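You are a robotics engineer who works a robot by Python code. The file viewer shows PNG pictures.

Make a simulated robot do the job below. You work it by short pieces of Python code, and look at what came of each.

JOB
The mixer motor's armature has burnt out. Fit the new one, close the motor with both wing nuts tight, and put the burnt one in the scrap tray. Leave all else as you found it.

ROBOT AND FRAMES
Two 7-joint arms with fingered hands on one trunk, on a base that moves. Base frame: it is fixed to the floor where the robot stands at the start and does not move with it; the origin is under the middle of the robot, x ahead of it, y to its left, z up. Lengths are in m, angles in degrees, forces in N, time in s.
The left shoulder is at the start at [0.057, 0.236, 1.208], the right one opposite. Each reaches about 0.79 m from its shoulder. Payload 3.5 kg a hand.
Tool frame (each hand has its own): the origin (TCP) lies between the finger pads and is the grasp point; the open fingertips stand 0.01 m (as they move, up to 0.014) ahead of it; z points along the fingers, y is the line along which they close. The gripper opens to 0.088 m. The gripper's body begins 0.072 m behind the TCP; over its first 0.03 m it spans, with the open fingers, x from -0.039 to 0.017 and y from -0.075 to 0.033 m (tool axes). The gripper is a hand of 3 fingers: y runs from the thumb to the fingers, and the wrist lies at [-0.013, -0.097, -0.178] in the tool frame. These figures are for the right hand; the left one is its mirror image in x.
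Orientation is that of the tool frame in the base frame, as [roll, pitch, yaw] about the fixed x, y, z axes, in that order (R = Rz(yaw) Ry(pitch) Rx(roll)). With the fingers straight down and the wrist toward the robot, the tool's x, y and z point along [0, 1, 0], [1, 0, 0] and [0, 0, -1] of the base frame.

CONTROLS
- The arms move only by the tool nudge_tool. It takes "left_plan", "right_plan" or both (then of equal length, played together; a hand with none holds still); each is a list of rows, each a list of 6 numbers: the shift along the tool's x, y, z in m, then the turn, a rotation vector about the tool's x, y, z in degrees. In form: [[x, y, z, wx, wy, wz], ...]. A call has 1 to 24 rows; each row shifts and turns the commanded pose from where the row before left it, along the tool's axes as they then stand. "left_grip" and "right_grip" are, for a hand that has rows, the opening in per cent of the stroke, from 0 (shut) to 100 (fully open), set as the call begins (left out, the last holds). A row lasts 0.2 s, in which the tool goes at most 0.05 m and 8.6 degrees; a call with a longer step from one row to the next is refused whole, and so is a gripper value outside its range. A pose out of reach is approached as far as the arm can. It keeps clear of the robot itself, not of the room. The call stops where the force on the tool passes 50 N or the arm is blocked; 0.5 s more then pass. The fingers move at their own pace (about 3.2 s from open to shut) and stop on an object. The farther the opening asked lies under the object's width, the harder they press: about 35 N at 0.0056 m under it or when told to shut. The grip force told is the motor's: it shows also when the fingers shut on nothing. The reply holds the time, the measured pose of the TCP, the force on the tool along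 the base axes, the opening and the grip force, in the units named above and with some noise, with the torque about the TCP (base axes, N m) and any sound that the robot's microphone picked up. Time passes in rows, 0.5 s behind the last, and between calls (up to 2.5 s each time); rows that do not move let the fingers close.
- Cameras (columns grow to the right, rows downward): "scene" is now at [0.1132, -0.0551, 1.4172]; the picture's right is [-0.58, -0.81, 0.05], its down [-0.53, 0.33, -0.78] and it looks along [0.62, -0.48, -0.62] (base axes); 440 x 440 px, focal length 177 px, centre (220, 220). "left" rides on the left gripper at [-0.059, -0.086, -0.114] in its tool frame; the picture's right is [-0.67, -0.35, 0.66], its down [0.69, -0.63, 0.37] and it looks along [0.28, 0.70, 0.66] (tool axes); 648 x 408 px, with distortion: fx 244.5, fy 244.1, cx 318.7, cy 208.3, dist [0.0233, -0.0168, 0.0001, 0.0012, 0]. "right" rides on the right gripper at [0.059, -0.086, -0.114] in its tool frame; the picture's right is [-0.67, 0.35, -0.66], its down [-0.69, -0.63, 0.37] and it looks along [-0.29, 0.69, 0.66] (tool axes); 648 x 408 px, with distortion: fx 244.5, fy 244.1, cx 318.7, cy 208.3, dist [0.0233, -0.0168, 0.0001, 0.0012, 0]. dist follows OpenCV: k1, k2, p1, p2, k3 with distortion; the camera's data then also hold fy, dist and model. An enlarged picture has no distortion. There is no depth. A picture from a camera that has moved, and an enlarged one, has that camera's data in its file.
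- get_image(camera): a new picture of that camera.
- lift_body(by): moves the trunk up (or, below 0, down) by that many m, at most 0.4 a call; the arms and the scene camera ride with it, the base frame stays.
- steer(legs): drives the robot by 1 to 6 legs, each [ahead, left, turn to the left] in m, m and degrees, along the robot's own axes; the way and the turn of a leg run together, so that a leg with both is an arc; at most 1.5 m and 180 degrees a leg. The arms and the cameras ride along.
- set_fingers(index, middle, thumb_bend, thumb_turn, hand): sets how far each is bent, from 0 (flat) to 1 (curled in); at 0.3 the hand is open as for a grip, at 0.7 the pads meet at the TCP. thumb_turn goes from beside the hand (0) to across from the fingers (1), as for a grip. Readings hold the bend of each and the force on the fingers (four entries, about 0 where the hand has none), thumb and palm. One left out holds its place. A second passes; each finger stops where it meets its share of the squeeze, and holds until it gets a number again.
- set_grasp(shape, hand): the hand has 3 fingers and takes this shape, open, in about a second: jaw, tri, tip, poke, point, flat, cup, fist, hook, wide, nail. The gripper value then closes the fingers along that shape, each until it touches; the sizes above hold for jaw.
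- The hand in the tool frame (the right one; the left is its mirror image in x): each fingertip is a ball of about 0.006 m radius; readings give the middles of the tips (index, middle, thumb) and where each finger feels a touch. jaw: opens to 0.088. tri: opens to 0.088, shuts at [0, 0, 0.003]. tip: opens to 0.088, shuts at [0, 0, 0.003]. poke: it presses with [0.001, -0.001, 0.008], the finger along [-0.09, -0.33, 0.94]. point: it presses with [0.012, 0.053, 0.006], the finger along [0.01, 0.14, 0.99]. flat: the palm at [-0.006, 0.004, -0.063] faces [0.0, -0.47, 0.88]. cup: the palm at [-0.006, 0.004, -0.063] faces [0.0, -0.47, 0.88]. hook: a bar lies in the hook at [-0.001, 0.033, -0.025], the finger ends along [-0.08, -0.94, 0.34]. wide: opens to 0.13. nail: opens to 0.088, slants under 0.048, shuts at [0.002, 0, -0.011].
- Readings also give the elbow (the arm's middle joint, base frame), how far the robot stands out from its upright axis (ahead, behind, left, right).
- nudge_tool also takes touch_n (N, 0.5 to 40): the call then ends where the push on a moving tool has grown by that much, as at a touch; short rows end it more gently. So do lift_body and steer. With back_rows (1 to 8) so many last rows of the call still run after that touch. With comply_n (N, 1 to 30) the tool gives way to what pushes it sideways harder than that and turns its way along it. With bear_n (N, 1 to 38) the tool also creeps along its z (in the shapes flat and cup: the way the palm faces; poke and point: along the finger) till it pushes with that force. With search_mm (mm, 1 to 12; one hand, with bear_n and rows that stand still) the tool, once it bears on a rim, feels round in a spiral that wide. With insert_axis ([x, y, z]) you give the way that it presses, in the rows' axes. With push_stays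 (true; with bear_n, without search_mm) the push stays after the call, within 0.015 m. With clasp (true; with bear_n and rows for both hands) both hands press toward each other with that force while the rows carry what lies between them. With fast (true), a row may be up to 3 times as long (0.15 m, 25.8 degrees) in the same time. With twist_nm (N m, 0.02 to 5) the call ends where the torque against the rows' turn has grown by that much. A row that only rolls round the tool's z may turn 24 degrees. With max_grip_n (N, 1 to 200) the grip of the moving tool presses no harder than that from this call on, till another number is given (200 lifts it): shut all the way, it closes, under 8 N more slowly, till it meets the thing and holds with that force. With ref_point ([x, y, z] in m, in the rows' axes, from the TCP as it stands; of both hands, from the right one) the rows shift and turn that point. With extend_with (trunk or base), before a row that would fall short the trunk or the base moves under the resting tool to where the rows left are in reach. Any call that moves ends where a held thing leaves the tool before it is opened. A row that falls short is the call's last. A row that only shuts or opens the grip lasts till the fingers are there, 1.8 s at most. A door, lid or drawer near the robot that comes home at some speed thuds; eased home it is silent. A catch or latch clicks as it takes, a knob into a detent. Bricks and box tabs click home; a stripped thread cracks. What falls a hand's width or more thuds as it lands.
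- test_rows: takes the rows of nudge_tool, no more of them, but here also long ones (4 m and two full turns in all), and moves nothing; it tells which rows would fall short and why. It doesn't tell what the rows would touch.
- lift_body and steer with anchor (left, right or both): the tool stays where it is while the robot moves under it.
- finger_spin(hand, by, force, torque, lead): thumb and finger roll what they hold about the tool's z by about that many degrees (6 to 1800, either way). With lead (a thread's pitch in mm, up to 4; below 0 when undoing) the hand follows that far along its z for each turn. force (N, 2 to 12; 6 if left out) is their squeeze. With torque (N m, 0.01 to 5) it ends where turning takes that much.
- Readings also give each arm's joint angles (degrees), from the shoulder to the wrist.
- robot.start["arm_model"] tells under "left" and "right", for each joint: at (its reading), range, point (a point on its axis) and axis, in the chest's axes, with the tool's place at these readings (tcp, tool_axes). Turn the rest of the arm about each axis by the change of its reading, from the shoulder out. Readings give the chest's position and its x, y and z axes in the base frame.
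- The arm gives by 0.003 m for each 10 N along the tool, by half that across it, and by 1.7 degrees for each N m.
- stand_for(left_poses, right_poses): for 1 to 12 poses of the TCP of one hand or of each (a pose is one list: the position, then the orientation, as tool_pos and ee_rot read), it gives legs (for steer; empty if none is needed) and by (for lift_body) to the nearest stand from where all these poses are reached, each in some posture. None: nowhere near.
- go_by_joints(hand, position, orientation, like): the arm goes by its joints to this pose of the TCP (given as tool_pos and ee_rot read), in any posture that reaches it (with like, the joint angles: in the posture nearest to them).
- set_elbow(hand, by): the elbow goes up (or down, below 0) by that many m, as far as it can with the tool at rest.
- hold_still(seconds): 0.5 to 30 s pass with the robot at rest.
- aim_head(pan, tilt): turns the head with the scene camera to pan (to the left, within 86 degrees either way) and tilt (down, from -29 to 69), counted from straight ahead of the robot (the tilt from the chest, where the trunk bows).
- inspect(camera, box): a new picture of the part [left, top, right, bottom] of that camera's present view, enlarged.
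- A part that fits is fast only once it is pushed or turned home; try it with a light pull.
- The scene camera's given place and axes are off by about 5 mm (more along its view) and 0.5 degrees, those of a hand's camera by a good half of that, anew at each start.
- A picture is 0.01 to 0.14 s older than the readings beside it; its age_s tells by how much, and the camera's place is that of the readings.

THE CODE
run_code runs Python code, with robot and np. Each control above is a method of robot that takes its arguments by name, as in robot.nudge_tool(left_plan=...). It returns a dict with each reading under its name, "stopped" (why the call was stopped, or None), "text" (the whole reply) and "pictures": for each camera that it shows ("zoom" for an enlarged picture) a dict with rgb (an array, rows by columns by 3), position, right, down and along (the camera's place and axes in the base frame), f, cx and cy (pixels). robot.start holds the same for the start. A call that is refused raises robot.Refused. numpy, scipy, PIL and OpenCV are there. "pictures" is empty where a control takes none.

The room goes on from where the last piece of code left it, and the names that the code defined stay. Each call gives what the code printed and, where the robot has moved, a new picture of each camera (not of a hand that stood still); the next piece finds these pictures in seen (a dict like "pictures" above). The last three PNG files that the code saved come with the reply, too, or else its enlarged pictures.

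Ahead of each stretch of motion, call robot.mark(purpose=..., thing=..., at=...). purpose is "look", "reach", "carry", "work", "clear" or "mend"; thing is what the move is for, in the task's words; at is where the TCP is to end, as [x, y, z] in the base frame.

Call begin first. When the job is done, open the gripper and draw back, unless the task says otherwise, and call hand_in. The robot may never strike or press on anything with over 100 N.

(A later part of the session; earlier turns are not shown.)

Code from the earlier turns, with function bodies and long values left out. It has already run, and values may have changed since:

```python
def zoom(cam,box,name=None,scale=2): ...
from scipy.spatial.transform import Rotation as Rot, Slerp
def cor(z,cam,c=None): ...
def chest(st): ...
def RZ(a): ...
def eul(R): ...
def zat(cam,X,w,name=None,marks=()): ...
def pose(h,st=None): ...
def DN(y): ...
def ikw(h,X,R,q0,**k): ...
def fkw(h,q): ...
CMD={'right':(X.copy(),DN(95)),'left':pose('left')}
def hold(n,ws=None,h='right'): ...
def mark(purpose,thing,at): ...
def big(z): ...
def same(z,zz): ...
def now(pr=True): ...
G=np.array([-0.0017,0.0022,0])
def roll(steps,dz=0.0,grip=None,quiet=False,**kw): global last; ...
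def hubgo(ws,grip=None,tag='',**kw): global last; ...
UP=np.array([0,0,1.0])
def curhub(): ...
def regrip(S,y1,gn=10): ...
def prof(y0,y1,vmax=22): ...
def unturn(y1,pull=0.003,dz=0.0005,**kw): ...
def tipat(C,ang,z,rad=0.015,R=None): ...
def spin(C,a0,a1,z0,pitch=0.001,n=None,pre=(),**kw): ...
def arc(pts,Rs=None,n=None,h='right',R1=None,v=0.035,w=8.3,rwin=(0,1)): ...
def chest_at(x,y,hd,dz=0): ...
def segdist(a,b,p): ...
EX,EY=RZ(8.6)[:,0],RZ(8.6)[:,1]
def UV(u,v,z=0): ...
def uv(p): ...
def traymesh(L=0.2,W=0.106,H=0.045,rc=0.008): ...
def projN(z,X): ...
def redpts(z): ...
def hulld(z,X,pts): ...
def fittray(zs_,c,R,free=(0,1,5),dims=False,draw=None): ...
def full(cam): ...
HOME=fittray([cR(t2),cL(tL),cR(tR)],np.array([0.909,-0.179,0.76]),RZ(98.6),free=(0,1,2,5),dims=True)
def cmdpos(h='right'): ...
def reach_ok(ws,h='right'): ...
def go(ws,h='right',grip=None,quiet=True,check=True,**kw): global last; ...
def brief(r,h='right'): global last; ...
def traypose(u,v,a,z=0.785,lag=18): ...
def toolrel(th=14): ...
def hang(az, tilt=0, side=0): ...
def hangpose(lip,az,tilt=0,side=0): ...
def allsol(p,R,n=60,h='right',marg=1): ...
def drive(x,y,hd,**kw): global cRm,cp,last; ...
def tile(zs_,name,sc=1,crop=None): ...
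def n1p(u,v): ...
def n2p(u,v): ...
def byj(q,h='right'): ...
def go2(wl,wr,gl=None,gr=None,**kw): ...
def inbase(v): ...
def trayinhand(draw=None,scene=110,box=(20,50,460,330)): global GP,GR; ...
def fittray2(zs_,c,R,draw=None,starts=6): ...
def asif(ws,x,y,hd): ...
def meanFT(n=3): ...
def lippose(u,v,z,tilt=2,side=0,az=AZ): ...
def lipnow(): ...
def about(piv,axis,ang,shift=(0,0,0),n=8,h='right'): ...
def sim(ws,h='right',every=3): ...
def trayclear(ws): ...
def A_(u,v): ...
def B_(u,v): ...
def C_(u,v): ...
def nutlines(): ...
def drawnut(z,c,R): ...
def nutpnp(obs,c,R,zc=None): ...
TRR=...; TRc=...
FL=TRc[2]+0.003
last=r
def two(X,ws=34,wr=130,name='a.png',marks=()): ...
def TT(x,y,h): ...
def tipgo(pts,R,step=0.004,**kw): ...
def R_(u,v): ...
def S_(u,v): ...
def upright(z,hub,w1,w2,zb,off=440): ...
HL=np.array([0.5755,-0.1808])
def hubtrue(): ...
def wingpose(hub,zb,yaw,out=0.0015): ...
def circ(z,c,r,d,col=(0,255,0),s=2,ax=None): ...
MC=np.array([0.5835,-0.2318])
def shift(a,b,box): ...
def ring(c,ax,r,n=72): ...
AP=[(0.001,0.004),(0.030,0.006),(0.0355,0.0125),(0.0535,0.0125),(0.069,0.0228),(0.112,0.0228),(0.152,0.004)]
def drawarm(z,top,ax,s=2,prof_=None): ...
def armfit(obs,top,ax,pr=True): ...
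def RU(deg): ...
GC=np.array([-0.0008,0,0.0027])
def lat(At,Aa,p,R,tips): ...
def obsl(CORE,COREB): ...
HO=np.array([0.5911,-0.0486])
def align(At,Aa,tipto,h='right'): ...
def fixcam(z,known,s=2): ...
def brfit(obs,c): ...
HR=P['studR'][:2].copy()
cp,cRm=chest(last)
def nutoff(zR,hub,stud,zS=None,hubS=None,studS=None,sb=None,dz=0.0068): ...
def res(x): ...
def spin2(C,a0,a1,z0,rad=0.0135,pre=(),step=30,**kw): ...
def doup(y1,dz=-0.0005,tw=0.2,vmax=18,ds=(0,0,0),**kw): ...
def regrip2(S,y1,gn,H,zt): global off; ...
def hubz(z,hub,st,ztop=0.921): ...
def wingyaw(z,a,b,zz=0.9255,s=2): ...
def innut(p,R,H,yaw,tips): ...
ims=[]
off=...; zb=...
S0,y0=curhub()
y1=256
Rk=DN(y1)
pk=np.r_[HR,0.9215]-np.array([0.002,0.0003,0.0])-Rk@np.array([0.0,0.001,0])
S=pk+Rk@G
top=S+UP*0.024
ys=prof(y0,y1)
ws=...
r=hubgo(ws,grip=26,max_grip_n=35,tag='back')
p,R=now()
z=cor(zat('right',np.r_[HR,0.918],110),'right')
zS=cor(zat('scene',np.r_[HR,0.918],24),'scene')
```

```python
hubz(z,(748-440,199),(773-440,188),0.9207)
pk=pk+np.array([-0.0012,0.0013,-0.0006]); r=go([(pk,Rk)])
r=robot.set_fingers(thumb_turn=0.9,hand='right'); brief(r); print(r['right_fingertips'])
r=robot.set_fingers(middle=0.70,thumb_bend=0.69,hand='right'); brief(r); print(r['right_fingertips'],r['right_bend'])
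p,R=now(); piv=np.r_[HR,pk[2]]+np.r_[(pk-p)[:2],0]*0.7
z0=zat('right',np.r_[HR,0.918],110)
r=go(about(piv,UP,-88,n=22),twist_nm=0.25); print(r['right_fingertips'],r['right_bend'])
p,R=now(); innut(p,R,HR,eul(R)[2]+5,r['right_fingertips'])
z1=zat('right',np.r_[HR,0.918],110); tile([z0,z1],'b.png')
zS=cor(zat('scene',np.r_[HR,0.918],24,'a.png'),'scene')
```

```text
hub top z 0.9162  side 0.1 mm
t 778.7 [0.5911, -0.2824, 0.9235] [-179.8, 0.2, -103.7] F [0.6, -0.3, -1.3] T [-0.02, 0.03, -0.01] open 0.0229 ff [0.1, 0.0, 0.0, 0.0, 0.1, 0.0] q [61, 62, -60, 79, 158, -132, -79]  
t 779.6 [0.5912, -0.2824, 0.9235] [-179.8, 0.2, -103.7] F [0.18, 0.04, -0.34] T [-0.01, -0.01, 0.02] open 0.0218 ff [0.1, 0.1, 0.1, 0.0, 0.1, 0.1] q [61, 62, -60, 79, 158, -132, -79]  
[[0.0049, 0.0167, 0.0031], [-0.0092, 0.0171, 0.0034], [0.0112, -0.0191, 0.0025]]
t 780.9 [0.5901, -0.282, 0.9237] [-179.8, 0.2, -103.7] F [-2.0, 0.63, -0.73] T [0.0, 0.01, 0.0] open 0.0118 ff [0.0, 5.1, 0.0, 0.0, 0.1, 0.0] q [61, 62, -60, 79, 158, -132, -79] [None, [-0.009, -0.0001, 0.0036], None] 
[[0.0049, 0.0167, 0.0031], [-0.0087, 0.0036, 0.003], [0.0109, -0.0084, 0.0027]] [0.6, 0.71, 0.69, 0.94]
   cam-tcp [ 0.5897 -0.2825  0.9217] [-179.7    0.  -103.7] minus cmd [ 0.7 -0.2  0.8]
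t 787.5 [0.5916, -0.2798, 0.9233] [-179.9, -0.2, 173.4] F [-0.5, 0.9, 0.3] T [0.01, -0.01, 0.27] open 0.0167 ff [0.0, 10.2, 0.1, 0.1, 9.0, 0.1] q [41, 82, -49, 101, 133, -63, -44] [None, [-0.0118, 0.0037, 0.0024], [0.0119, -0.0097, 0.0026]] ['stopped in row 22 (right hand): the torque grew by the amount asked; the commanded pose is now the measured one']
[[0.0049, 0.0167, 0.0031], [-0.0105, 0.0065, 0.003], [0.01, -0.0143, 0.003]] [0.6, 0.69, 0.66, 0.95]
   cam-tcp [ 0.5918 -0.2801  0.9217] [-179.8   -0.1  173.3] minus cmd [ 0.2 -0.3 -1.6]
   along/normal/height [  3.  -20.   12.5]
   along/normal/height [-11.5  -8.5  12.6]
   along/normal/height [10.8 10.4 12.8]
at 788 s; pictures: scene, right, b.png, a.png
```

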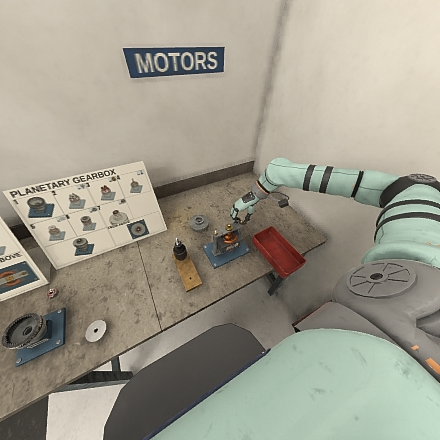

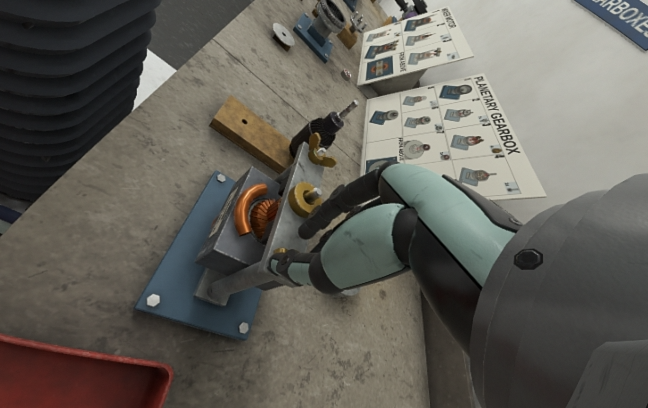

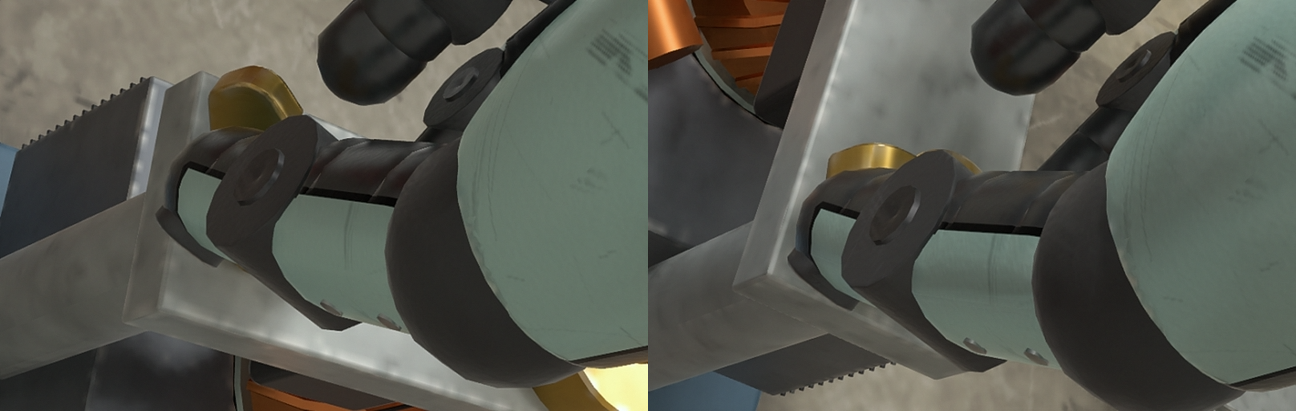

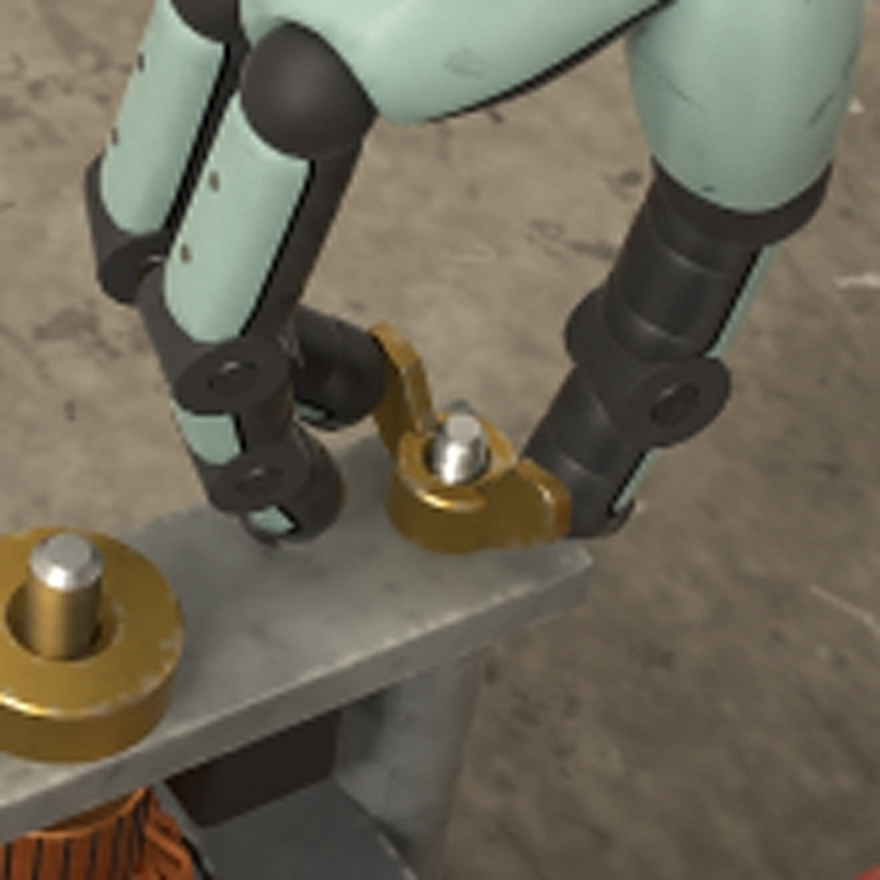

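```python
print(wingyaw(zS,(388,337),(550,487)))
r=robot.set_fingers(middle=0.85,thumb_bend=0.85,hand='right'); brief(r); print(r['right_fingertips'],r['right_bend'])
T0=r['right_torque'][2]
zS1=cor(zat('scene',np.r_[HR,0.918],24),'scene')
p0,R0=CMD['right']; piv=np.r_[HR+[0.0,0.0],p0[2]]
if T0<0.5:
    r=go(about(piv,UP,-22,n=11,shift=(0,-0.001,0)),twist_nm=max(0.1,0.56-T0),max_grip_n=45); print(r['right_fingertips'],r['right_bend'])
zS=cor(zat('scene',np.r_[HR,0.918],24,'a.png'),'scene'); tile([zS1],'b.png')
```

```text
(17.8, 27.1)
t 788.5 [0.5918, -0.285, 0.922] [-179.9, 0.1, 173.5] F [-0.55, -3.73, -0.11] T [0.0, 0.01, 0.41] open 0.0096 ff [0.0, 12.9, 0.0, 0.0, 20.1, 0.0] q [41, 82, -49, 101, 133, -63, -44] [None, [-0.012, 0.005, 0.0023], [0.0124, -0.0023, 0.0013]] 
[[0.0049, 0.0167, 0.0031], [-0.0112, 0.008, 0.0019], [0.0114, -0.0059, 0.0011]] [0.6, 0.69, 0.68, 0.95]
t 790.5 [0.5942, -0.2852, 0.9216] [-179.8, 0.3, 165.0] F [1.1, -5.4, -0.2] T [0.02, -0.05, 0.58] open 0.0104 ff [0.0, 16.2, 0.0, 0.1, 21.2, 0.0] q [39, 84, -49, 104, 127, -55, -37] [None, [-0.0109, 0.0051, 0.0019], [0.0168, -0.0019, 0.0006]] ['stopped in row 6 (right hand): the torque grew by the amount asked; the commanded pose is now the measured one']
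[[0.0049, 0.0167, 0.0031], [-0.0112, 0.008, 0.0019], [0.0161, -0.0041, -0.0002]] [0.6, 0.7, 0.69, 0.93]
at 791 s; pictures: scene, right, a.png, b.png
```

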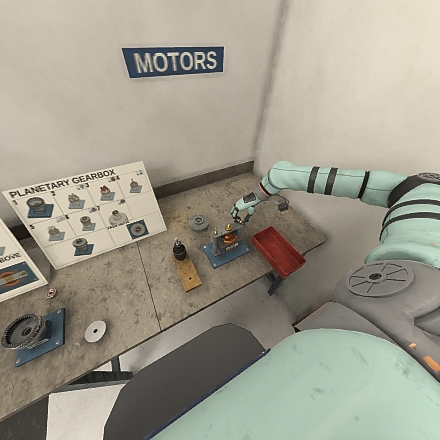

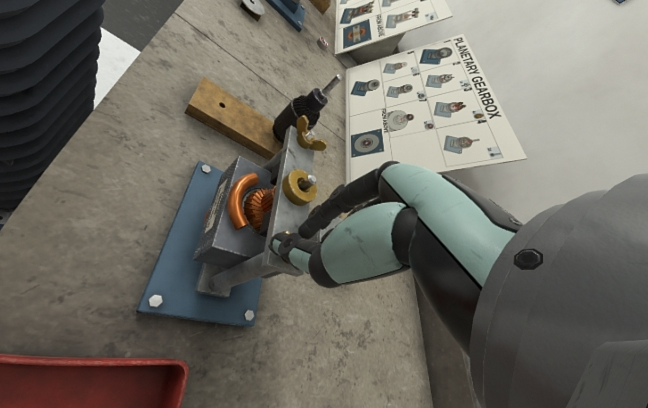

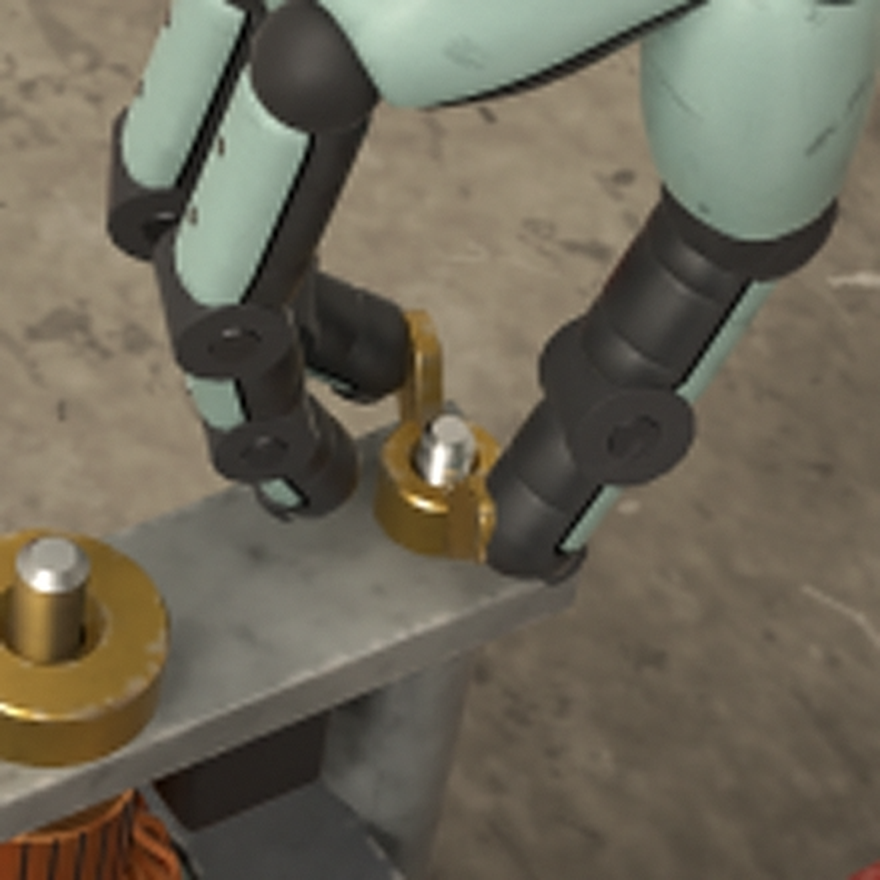

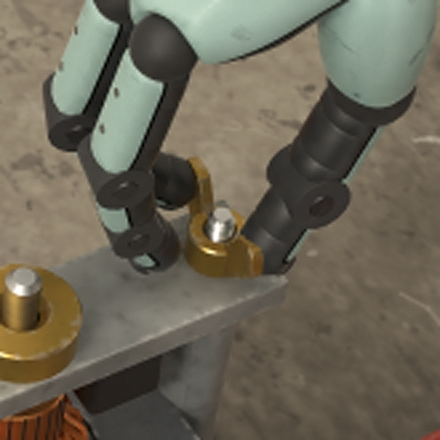

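```python
print(HOME,TRc)
zT=cor(zat('scene',TRc+UP*0.02,75,'a.png'),'scene')
```

```text
(array([ 0.9113, -0.1782,  0.7618]), array([[-0.1458, -0.9893,  0.    ],
       [ 0.9893, -0.1458,  0.    ],
       [ 0.    ,  0.    ,  1.    ]]), array([0.1975, 0.1087, 0.0438])) [ 0.5033 -0.4225  0.7596]
at 791 s; pictures: a.png
```

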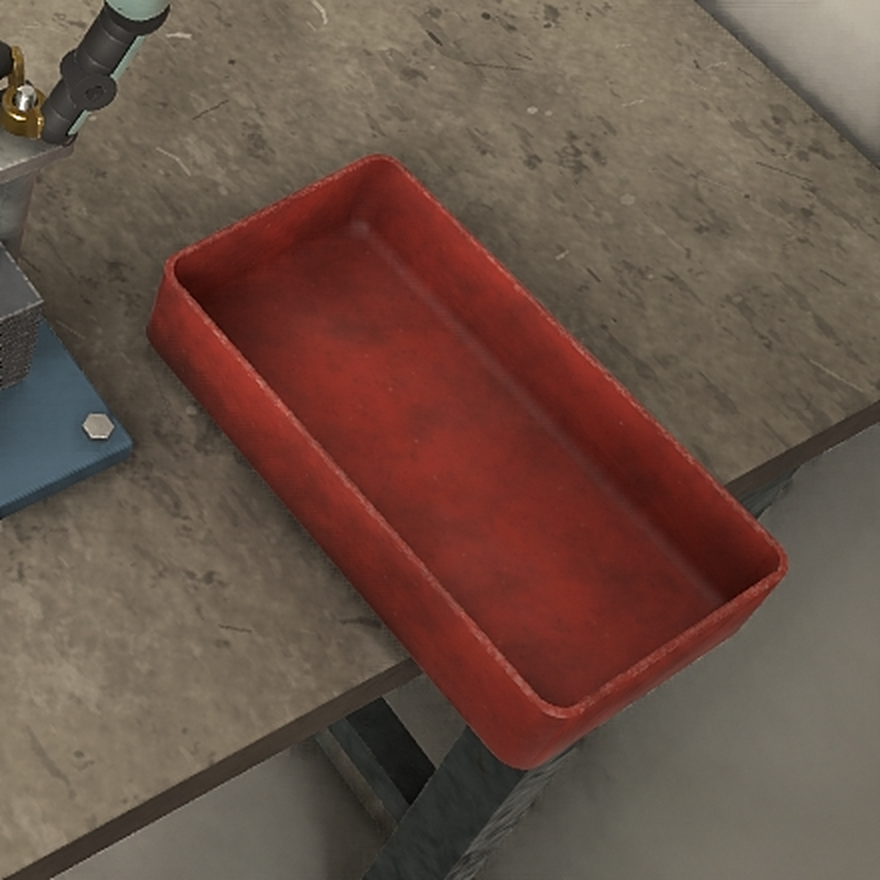

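```python
cT,RT_,_=fittray([zT],TRc,TRR); aT=eul(RT_)[2]+90-8.6; print(uv(cT),aT)
def pin(u,v,a,z=0.783): return (UV(u,v,z),DN(98.6+a))
u0,v0=uv(cT)[:2]-0.0528*np.array([np.cos(np.radians(aT)),np.sin(np.radians(aT))]); print(u0,v0,UV(u0,v0,0),uv(HOME[0]))
TP=[(u0,v0,aT),(0.50,-0.549,77),(0.62,-0.555,70),(0.70,-0.54,48),(0.755,-0.495,22),(0.803,-0.42,4),(0.8215,-0.3125,4)]
BETA=55; BT=np.r_[HO,0.916]
def armgrasp(psi,beta=BETA):
    R=RZ(psi-8.6-90)@RU(beta)@DN(98.6); return (BT-UP*0.088-R@GC,R)
def layp(phi=6,rest=3):
    R=Rot.from_rotvec(-EY*np.radians(phi)).as_matrix()@RU(BETA-90+rest)@DN(98.6); c=np.r_[HOME[0][:2],FL+0.0235]-EY*0.0115
    return (c-R@GC,R)
print(layp()[1][:,2]@EX, armgrasp(45)[1].round(2))
cp0=(cp,cRm)
for st in ((0.14,-0.055,33.6),(0.14,-0.05,25)):
    cp,cRm=chest_at(*st); print(st)
    q=np.array([10,45,0,100,130,-80,-30.])
    for t in TP:
        q,ok=ikw('right',*pin(*t),q); print('  tray',ok,q.round())
    for psi in (20,35,50,65):
        qa,ok=ikw('right',*armgrasp(psi),[10,40,-20,130,0,-40,100]); print('  pick',psi,ok,qa.round(),fkw('right',qa)[2][[3,5]].round(2).tolist())
        p_,R_=armgrasp(psi); qb,ok=ikw('right',p_-R_[:,2]*0.05+UP*0.03,R_,qa); print('     pre',ok,qb.round())
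    ql,ok=ikw('right',*layp(),q); print('  lay',ok,ql.round())
cp,cRm=cp0
```

```text
tray [ 0.5036 -0.4223  0.7596] [ 0.   0.  11.5]  med px 0.42 250
[ 0.4348 -0.4928  0.7596] 92.86482854185655
0.43741739805008883 -0.5455685387017034 [ 0.5141 -0.474   0.    ] [ 0.8744 -0.3125  0.7618]
0.08864516426829053 [[ 0.41  0.71  0.58]
 [ 0.41 -0.71  0.58]
 [ 0.82  0.   -0.57]]
(0.14, -0.055, 33.6)
  tray True [ -38.   44.   34.   84.  131. -107.  -80.]
  tray True [ -31.   46.   35.   78.  127. -100.  -70.]
  tray True [  -7.   54.   28.   53.  123. -101.  -68.]
  tray True [  3.  54.  26.  48. 109. -84. -55.]
  tray True [  4.  51.  18.  61.  87. -61. -22.]
  tray True [ 12.  47.   8.  67.  58. -58.  18.]
  tray True [ 21.  40.   2.  70.  46. -64.  34.]
  pick 20 True [-16. -19. -16. 112. -57. -77. 158.] [[0.19, -0.19, 0.92], [0.41, -0.01, 0.92]]
     pre True [-24. -18. -27. 126. -56. -84. 153.]
  pick 35 True [-23. -18. -13. 118. -52. -55. 137.] [[0.16, -0.21, 0.93], [0.41, -0.06, 0.92]]
     pre True [-31. -15. -22. 134. -47. -64. 132.]
  pick 50 True [-24.  -5. -13. 123. -33. -50. 123.] [[0.18, -0.27, 0.92], [0.42, -0.1, 0.92]]
     pre True [-31.  -3. -15. 139. -25. -58. 118.]
  pick 65 True [-23.  12. -13. 125. -14. -46. 115.] [[0.23, -0.35, 0.92], [0.44, -0.15, 0.92]]
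     pre True [-29.  16. -10. 139.  -3. -54. 113.]
  lay True [ 36.  34. -11.  52.   6. -67.  50.]
(0.14, -0.05, 25)
  tray True [ -27.   51.   25.   83.  130. -108.  -76.]
  tray True [ -19.   51.   25.   76.  125. -101.  -67.]
  tray True [   9.   55.   16.   48.  119. -101.  -68.]
  tray True [ 20.  52.  14.  40. 106. -84. -57.]
  tray True [ 19.  49.   6.  53.  85. -61. -24.]
  tray True [ 27.  44.  -3.  58.  58. -56.  15.]
  tray True [ 34.  35.  -9.  60.  45. -60.  30.]
  pick 20 True [-13. -20. -20. 107. -58. -74. 155.] [[0.18, -0.18, 0.92], [0.41, -0.01, 0.92]]
     pre True [-20. -18. -30. 122. -55. -83. 150.]
  pick 35 True [-19. -17. -17. 114. -51. -55. 133.] [[0.16, -0.2, 0.92], [0.41, -0.06, 0.92]]
     pre True [-26. -15. -25. 130. -44. -64. 128.]
  pick 50 True [-18.  -3. -18. 119. -30. -51. 120.] [[0.18, -0.27, 0.91], [0.42, -0.1, 0.92]]
     pre True [-24.  -1. -19. 135. -21. -60. 115.]
  pick 65 True [-15.  13. -18. 121. -10. -48. 113.] [[0.23, -0.34, 0.91], [0.44, -0.15, 0.92]]
     pre True [-20.  18. -15. 136.   1. -57. 110.]
  lay True [ 51.  26. -23.  32.   3. -57.  50.]
at 791 s; pictures: none, as the robot has not moved
```

```python
p0,R0=CMD['right']
mark('clear','first wing nut',p0+UP*0.04)
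r=go([(p0,R0)]*3+[(p0+UP*0.008,R0),(p0+UP*0.024,R0),(p0+UP*0.04,R0)],grip=26,max_grip_n=22)
pT,RTg=pin(*TP[0]); mark('reach','scrap tray',pT)
r=robot.set_elbow(hand='right',by=float(1.0-r['right_elbow'][2])); brief(r)
cp,cRm=chest(last)
ws=arc([(0.55,-0.41,0.955),pT+UP*0.07],R1=RTg,v=0.035)
r=go(ws); print(r['right_elbow'],r['stands out']); now()
zM=cor(zat('scene',np.r_[MC,0.895],46,'a.png',marks=['cFL','cFR','cBL','shaft']),'scene')
```

```text
t 792.2 [0.5924, -0.2845, 0.9636] [-179.8, 0.3, 164.2] F [0.3, -0.3, 0.4] T [0.01, 0.02, -0.03] open 0.0247 ff [0.0, 0.0, 0.0, 0.1, 0.0, 0.0] q [42, 88, -47, 107, 131, -58, -33]  
t 793.8 [0.594, -0.285, 0.9624] [-179.8, 0.0, 163.8] F [0.6, 0.4, 0.6] T [0.02, 0.01, -0.02] open 0.024 ff [0.0, 0.1, 0.0, 0.0, 0.0, 0.0] q [22, 44, 9, 105, 119, -121, -2]  
t 797.0 [0.511, -0.4702, 0.8555] [179.8, 0.0, -169.6] F [-0.1, 0.0, -0.5] T [-0.02, 0.02, -0.02] open 0.024 ff [0.1, 0.0, 0.0, 0.1, 0.0, 0.0] q [5, 52, 18, 80, 137, -137, -50]  
[0.2606, -0.4963, 1.0179] [0.412, 0.26, 0.655, 0.647]
   cam-tcp [ 0.5099 -0.4697  0.852 ] [ 179.8    0.  -169.6] minus cmd [-4.2  4.3 -1. ]
a.png cFL 185 583
a.png cFR 772 339
a.png cBL 118 473
a.png shaft 459 335
at 797 s; pictures: scene, right, a.png
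```

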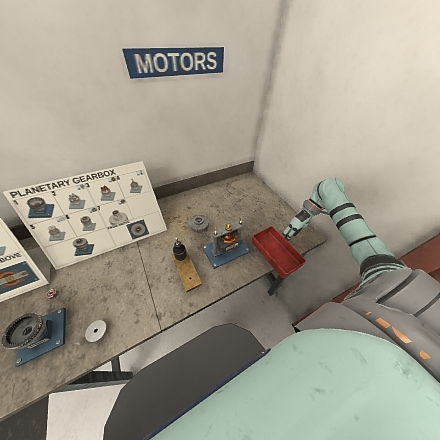

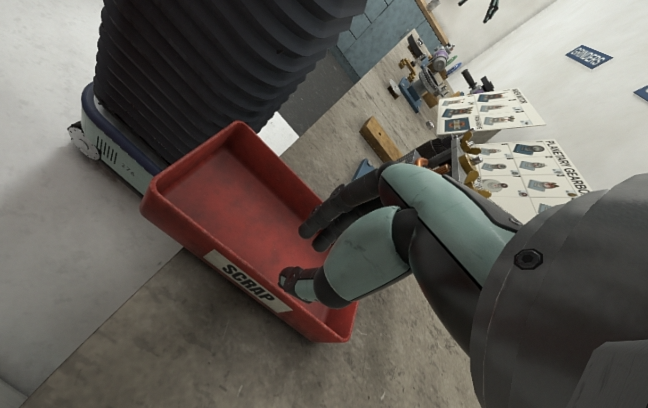

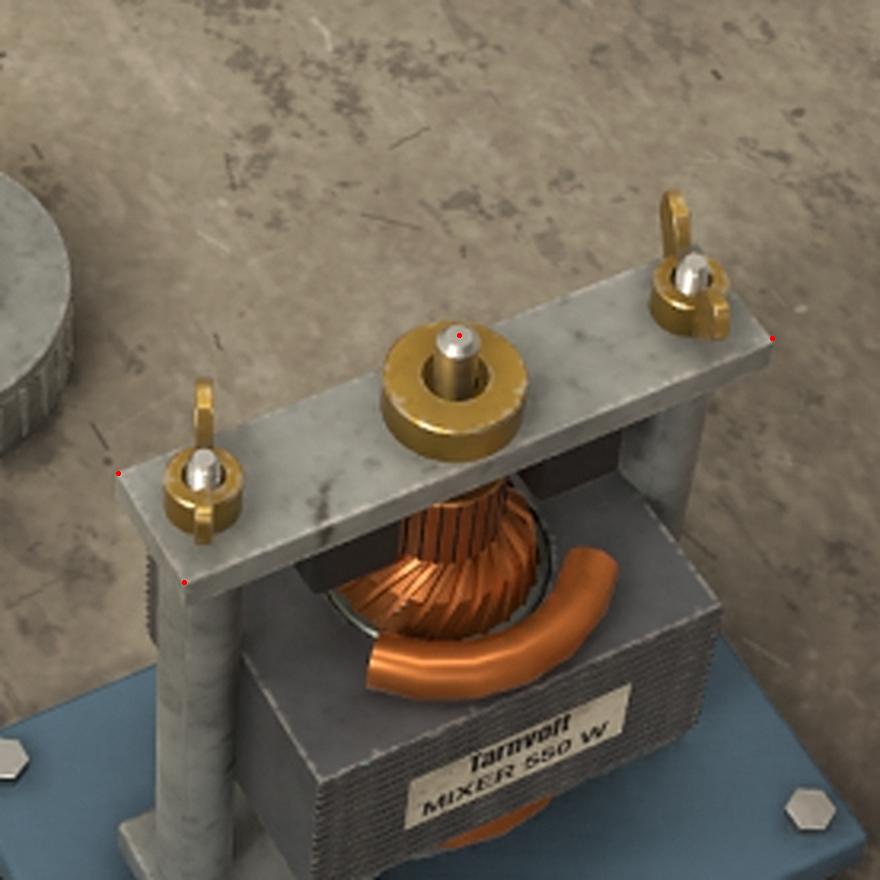

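```python
r=drive(0.14,-0.055,33.6,anchor='right'); print(r['right_elbow'],r['left_tool_pos'],r['chest position'])
now()
zT=cor(zat('scene',cT+UP*0.02,90),'scene'); zTr=full('right')
c1,R1,_=fittray([zT],cT,RT_); c2,R2,_=fittray([zTr],cT,RT_,draw='b.png')
zM=cor(zat('scene',np.r_[MC,0.86],80,'a.png',marks=['cFL','cFR','cBL','shaft','boltFL','boltFR']),'scene')
```

```text
t 801.2 [0.507, -0.4726, 0.854] [179.9, -0.1, -169.7] F [0.2, 0.5, 0.3] T [0.02, 0.0, -0.01] open 0.024 ff [0.0, 0.0, 0.1, 0.0, 0.0, 0.1] q [-36, 39, 51, 93, 141, -133, -56]  
   base [0.1364, -0.0563, 33.7] [0.411, 0.252, 0.656, 0.7]
[0.26, -0.4886, 1.0347] [0.1103, 0.6271, 1.0118] [0.1333, -0.054, 1.199]
   cam-tcp [ 0.5075 -0.472   0.8528] [ 179.8   -0.1 -169.8] minus cmd [ 0.5  0.6 -1.2]
tray [ 0.5031 -0.4223  0.7596] [ 0.   0.  11.5]  med px 0.35 180
tray [ 0.5022 -0.4217  0.7596] [ 0.   0.  11.2]  med px 0.75 119
a.png cFL 303 413
a.png cFR 714 401
a.png cBL 282 335
a.png shaft 518 330
a.png boltFL 192 698
a.png boltFR 627 683
at 801 s; pictures: scene, right, left, b.png, a.png
```

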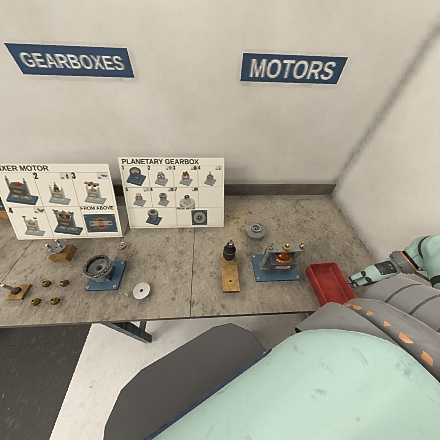

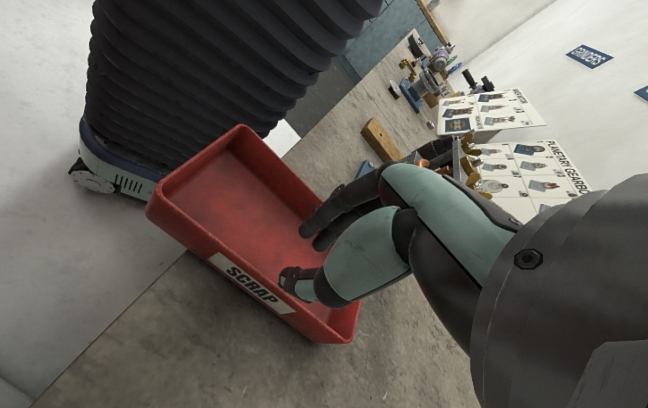

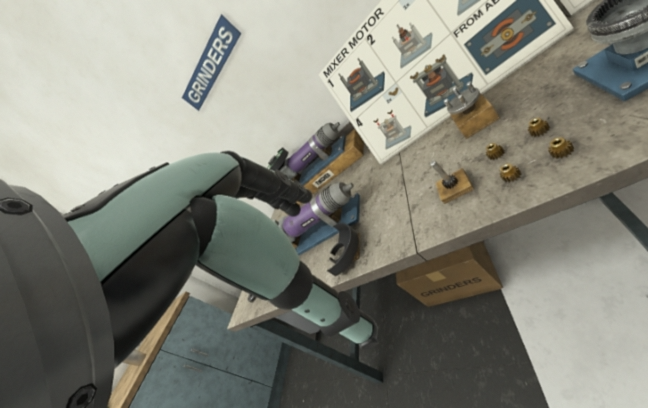

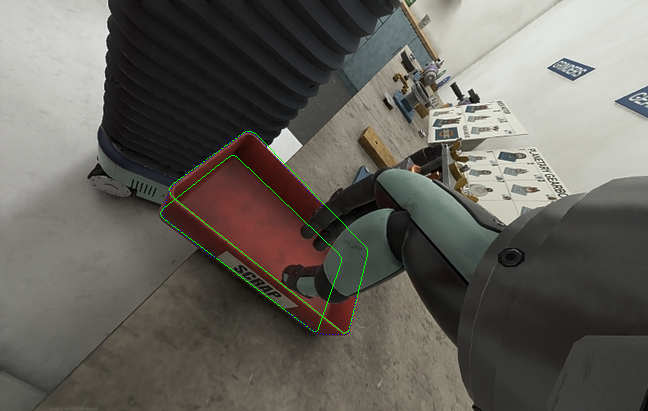

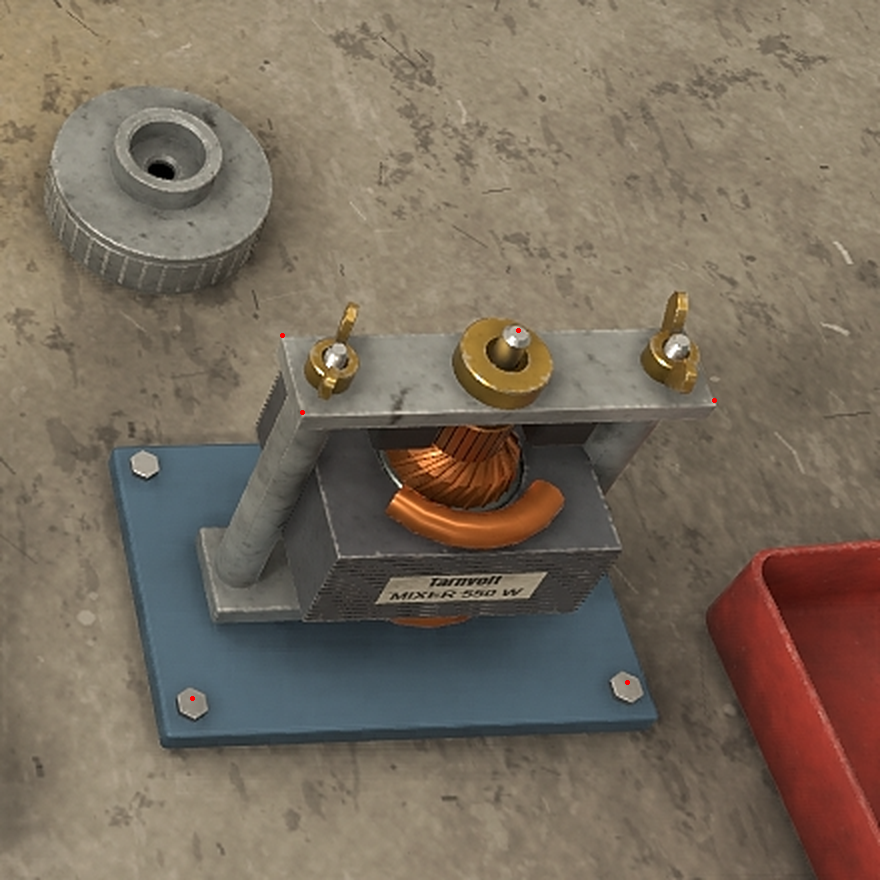

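```python
pTc=pT+np.array([-0.001,0,0.0])
r=go(arc([pTc+UP*0.04,pTc],R1=RTg,n=7),grip=24)
assert max(r['right_finger forces'])<2
r=go(hold(6),grip=0,max_grip_n=24); print(r['right_fingertips'])
assert min(r['right_finger forces'][i] for i in (0,1,4))>2
mark('carry','scrap tray',pin(*TP[-1])[0])
def tpath(pts,ns,z=0.7855):
    out=[]
    for a,b,n in zip(pts[:-1],pts[1:],ns): out+=[pin(*(np.array(a)+(np.array(b)-a)*i/n),z) for i in range(1,n+1)]
    return out
ws=tpath([TP[0],(u0+0.006,v0,aT-2),TP[1],TP[2]],[1,4,7])
r=go(ws); print(r['right_fingertips'])
def traynow(ag):
    p,R=now(False); n=RZ(8.6+ag)@[1,0,0]; c=np.r_[(p+n*0.0528)[:2],0.7596]
    z=cor(zat('scene',c+UP*0.02,95),'scene'); c,Rr,_=fittray([z],c,RZ(ag+8.6-90),draw='a.png'); a=eul(Rr)[2]+90-8.6
    print('tray uv',uv(c),'a',round(a,1),'hand a',round(eul(R)[2]%360-98.6,1),'pinch in tray',(Rr.T@(p-c)*1000).round(1)); return c,a
c,a=traynow(84)
```

```text
t 803.7 [0.5138, -0.4729, 0.782] [-179.8, -0.2, -168.6] F [0.3, -0.2, -0.7] T [0.01, 0.0, -0.01] open 0.0196 ff [0.0, 0.1, 0.0, 0.0, 0.0, 0.1] q [-26, 33, 50, 83, 128, -135, -66]  
t 806.0 [0.5137, -0.4731, 0.7819] [-179.9, -0.2, -168.6] F [0.13, -0.18, 0.16] T [0.02, 0.01, -0.02] open 0.0 ff [12.7, 7.7, 0.0, 0.0, 20.4, 0.0] q [-27, 33, 50, 83, 128, -135, -66] [[0.0043, -0.0005, 0.002], [-0.0092, -0.0003, 0.0025], [0.0004, -0.0033, 0.0016]] 
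[[0.0052, 0.0036, 0.0027], [-0.0092, 0.0043, 0.0032], [-0.0007, -0.006, 0.0019]]
t 808.8 [0.6959, -0.4558, 0.7852] [179.9, 0.2, 168.5] F [-0.2, -1.4, -2.1] T [0.0, 0.01, 0.07] open 0.0004 ff [12.3, 10.5, 0.0, 0.1, 22.8, 0.1] q [2, 46, 48, 51, 107, -118, -63] [[0.0045, -0.0008, 0.0019], [-0.0079, 0.0012, 0.0033], [-0.0005, -0.003, 0.0023]] 
[[0.0045, 0.0015, 0.0018], [-0.0066, 0.005, 0.0031], [-0.0014, -0.0055, 0.0017]]
tray [ 0.6982 -0.4044  0.7596] [ 0.   0.  -0.7]  med px 0.51 188
tray uv [ 0.6299 -0.5042  0.7596] a 80.7 hand a 69.9 pinch in tray [ -0.7 -50.4  25. ]
at 809 s; pictures: scene, right, a.png
```

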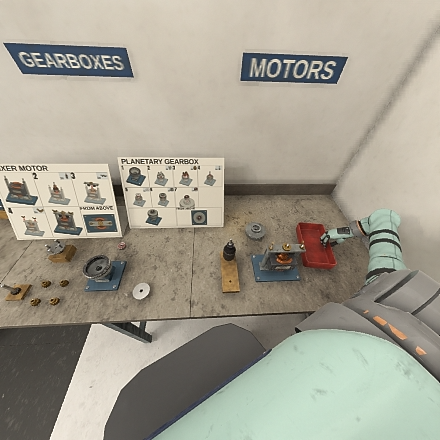

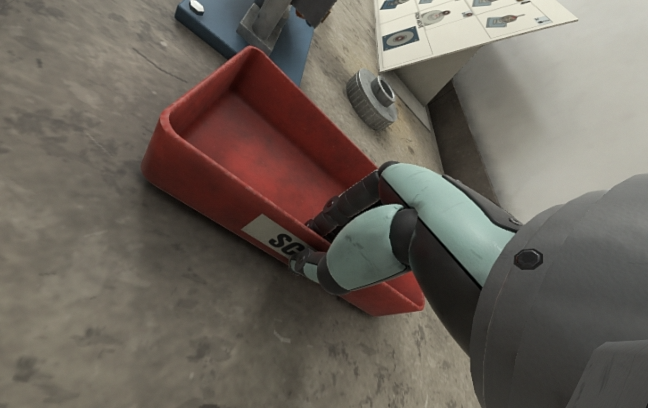

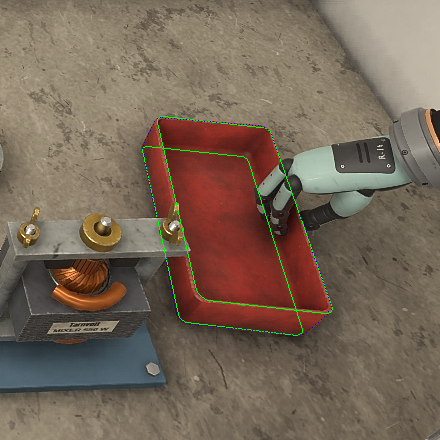

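```python
cp,cRm=chest(last)
def clear(q):
    pts=fkw('right',q)[2]; arm=np.concatenate([np.linspace(pts[1],pts[3],25),np.linspace(pts[3],pts[5],25)])
    ob=np.concatenate([np.linspace(np.r_[HL,0.927],np.r_[HR,0.927],8),[BT]])
    return round(float(np.linalg.norm(arm[:,None]-ob[None],axis=2).min()),3)
def simc(ws,every=3):
    q=np.array(last['right_joint angles'])
    for i,w in enumerate(ws):
        q,ok=ikw('right',*w,q,marg=0.5,it=40)
        if i%every==every-1 or i==len(ws)-1: print('   ',i,ok,q.round(),fkw('right',q)[2][3].round(2),'clear',clear(q))
TP[3]=(0.705,-0.55,50)
ws=tpath(TP[2:],[5,5,5,6]); simc(ws)
r=go(ws[:12]); print(r['right_elbow'],clear(r['right_joint angles']))
c,a=traynow(24)
cp,cRm=chest(last); simc(ws[12:])
```

```text
2 True [  10.   49.   46.   41.   98. -105.  -62.] [ 0.47 -0.4   1.02] clear 0.182
    5 True [ 14.  48.  44.  41.  89. -92. -55.] [ 0.48 -0.39  1.02] clear 0.162
    8 True [ 12.  42.  41.  55.  78. -80. -34.] [ 0.47 -0.37  0.99] clear 0.133
    11 True [ 14.  37.  36.  62.  63. -72. -15.] [ 0.47 -0.35  0.97] clear 0.095
    14 True [ 19.  33.  32.  64.  47. -69.   4.] [ 0.48 -0.32  0.97] clear 0.054
    17 True [ 22.  29.  29.  67.  41. -70.  10.] [ 0.48 -0.29  0.96] clear 0.034
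    20 True [ 25.  25.  25.  68.  35. -71.  16.] [ 0.48 -0.26  0.96] clear 0.033
t 811.7 [0.8384, -0.3451, 0.7846] [179.8, 0.0, 113.7] F [0.4, -0.2, -1.2] T [-0.02, -0.01, 0.04] open 0.0004 ff [15.2, 9.5, 0.0, 0.0, 21.9, 0.1] q [15, 36, 38, 62, 63, -73, -16] [[0.0033, 0.001, 0.0018], [-0.0046, 0.0015, 0.0019], [0.0013, -0.0024, 0.0021]] 
[0.4699, -0.3437, 0.9726] 0.093
tray [ 0.8857 -0.3226  0.7596] [  0.    0.  -66.3]  med px 0.6 128
tray uv [ 0.8275 -0.4514  0.7596] a 15.1 hand a 14.8 pinch in tray [ -0.1 -52.4  23.8]
    2 True [ 20.  32.  34.  64.  47. -70.   2.] [ 0.48 -0.31  0.97] clear 0.052
    5 True [ 22.  28.  30.  67.  41. -71.   9.] [ 0.48 -0.28  0.96] clear 0.034
    8 True [ 26.  24.  27.  68.  34. -71.  15.] [ 0.48 -0.26  0.96] clear 0.032
at 812 s; pictures: scene, right, a.png
```

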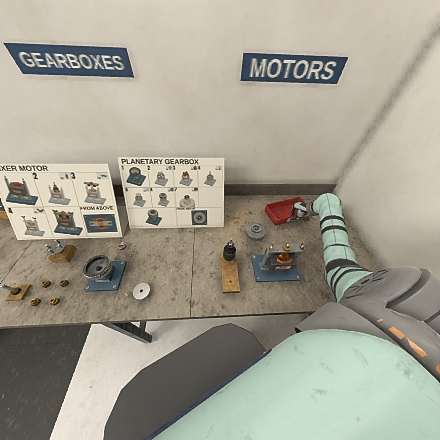

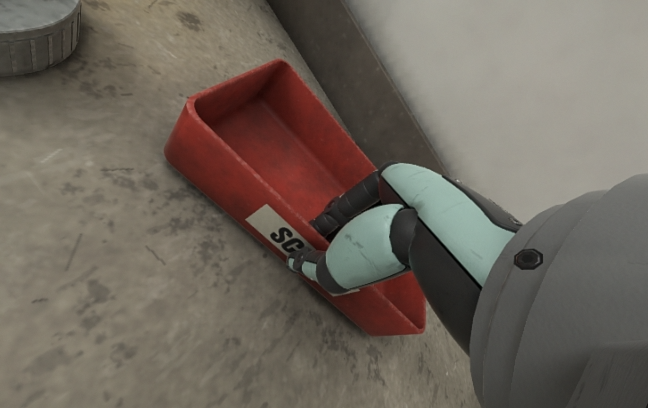

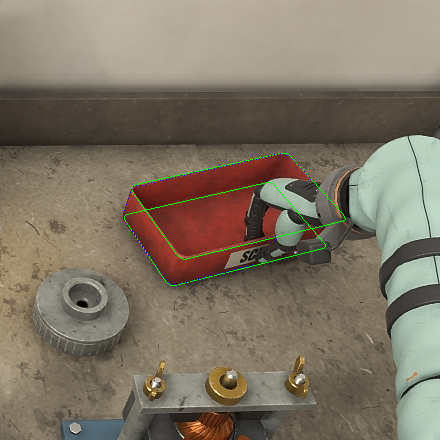

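```python
import inspect as _i
print(GC,BETA,BT,HOME,AP)
z=zoom('scene',[0,0,440,440],'a.png',2)
z=zoom('right',[0,0,648,408],'b.png',2)
```

```text
[-0.0008  0.      0.0027] 55 [ 0.5911 -0.0486  0.916 ] (array([ 0.9113, -0.1782,  0.7618]), array([[-0.1458, -0.9893,  0.    ],
       [ 0.9893, -0.1458,  0.    ],
       [ 0.    ,  0.    ,  1.    ]]), array([0.1975, 0.1087, 0.0438])) [(0.001, 0.004), (0.03, 0.006), (0.0355, 0.0125), (0.0535, 0.0125), (0.0695, 0.023), (0.114, 0.023), (0.152, 0.004)]
at 812 s; pictures: a.png, b.png
```

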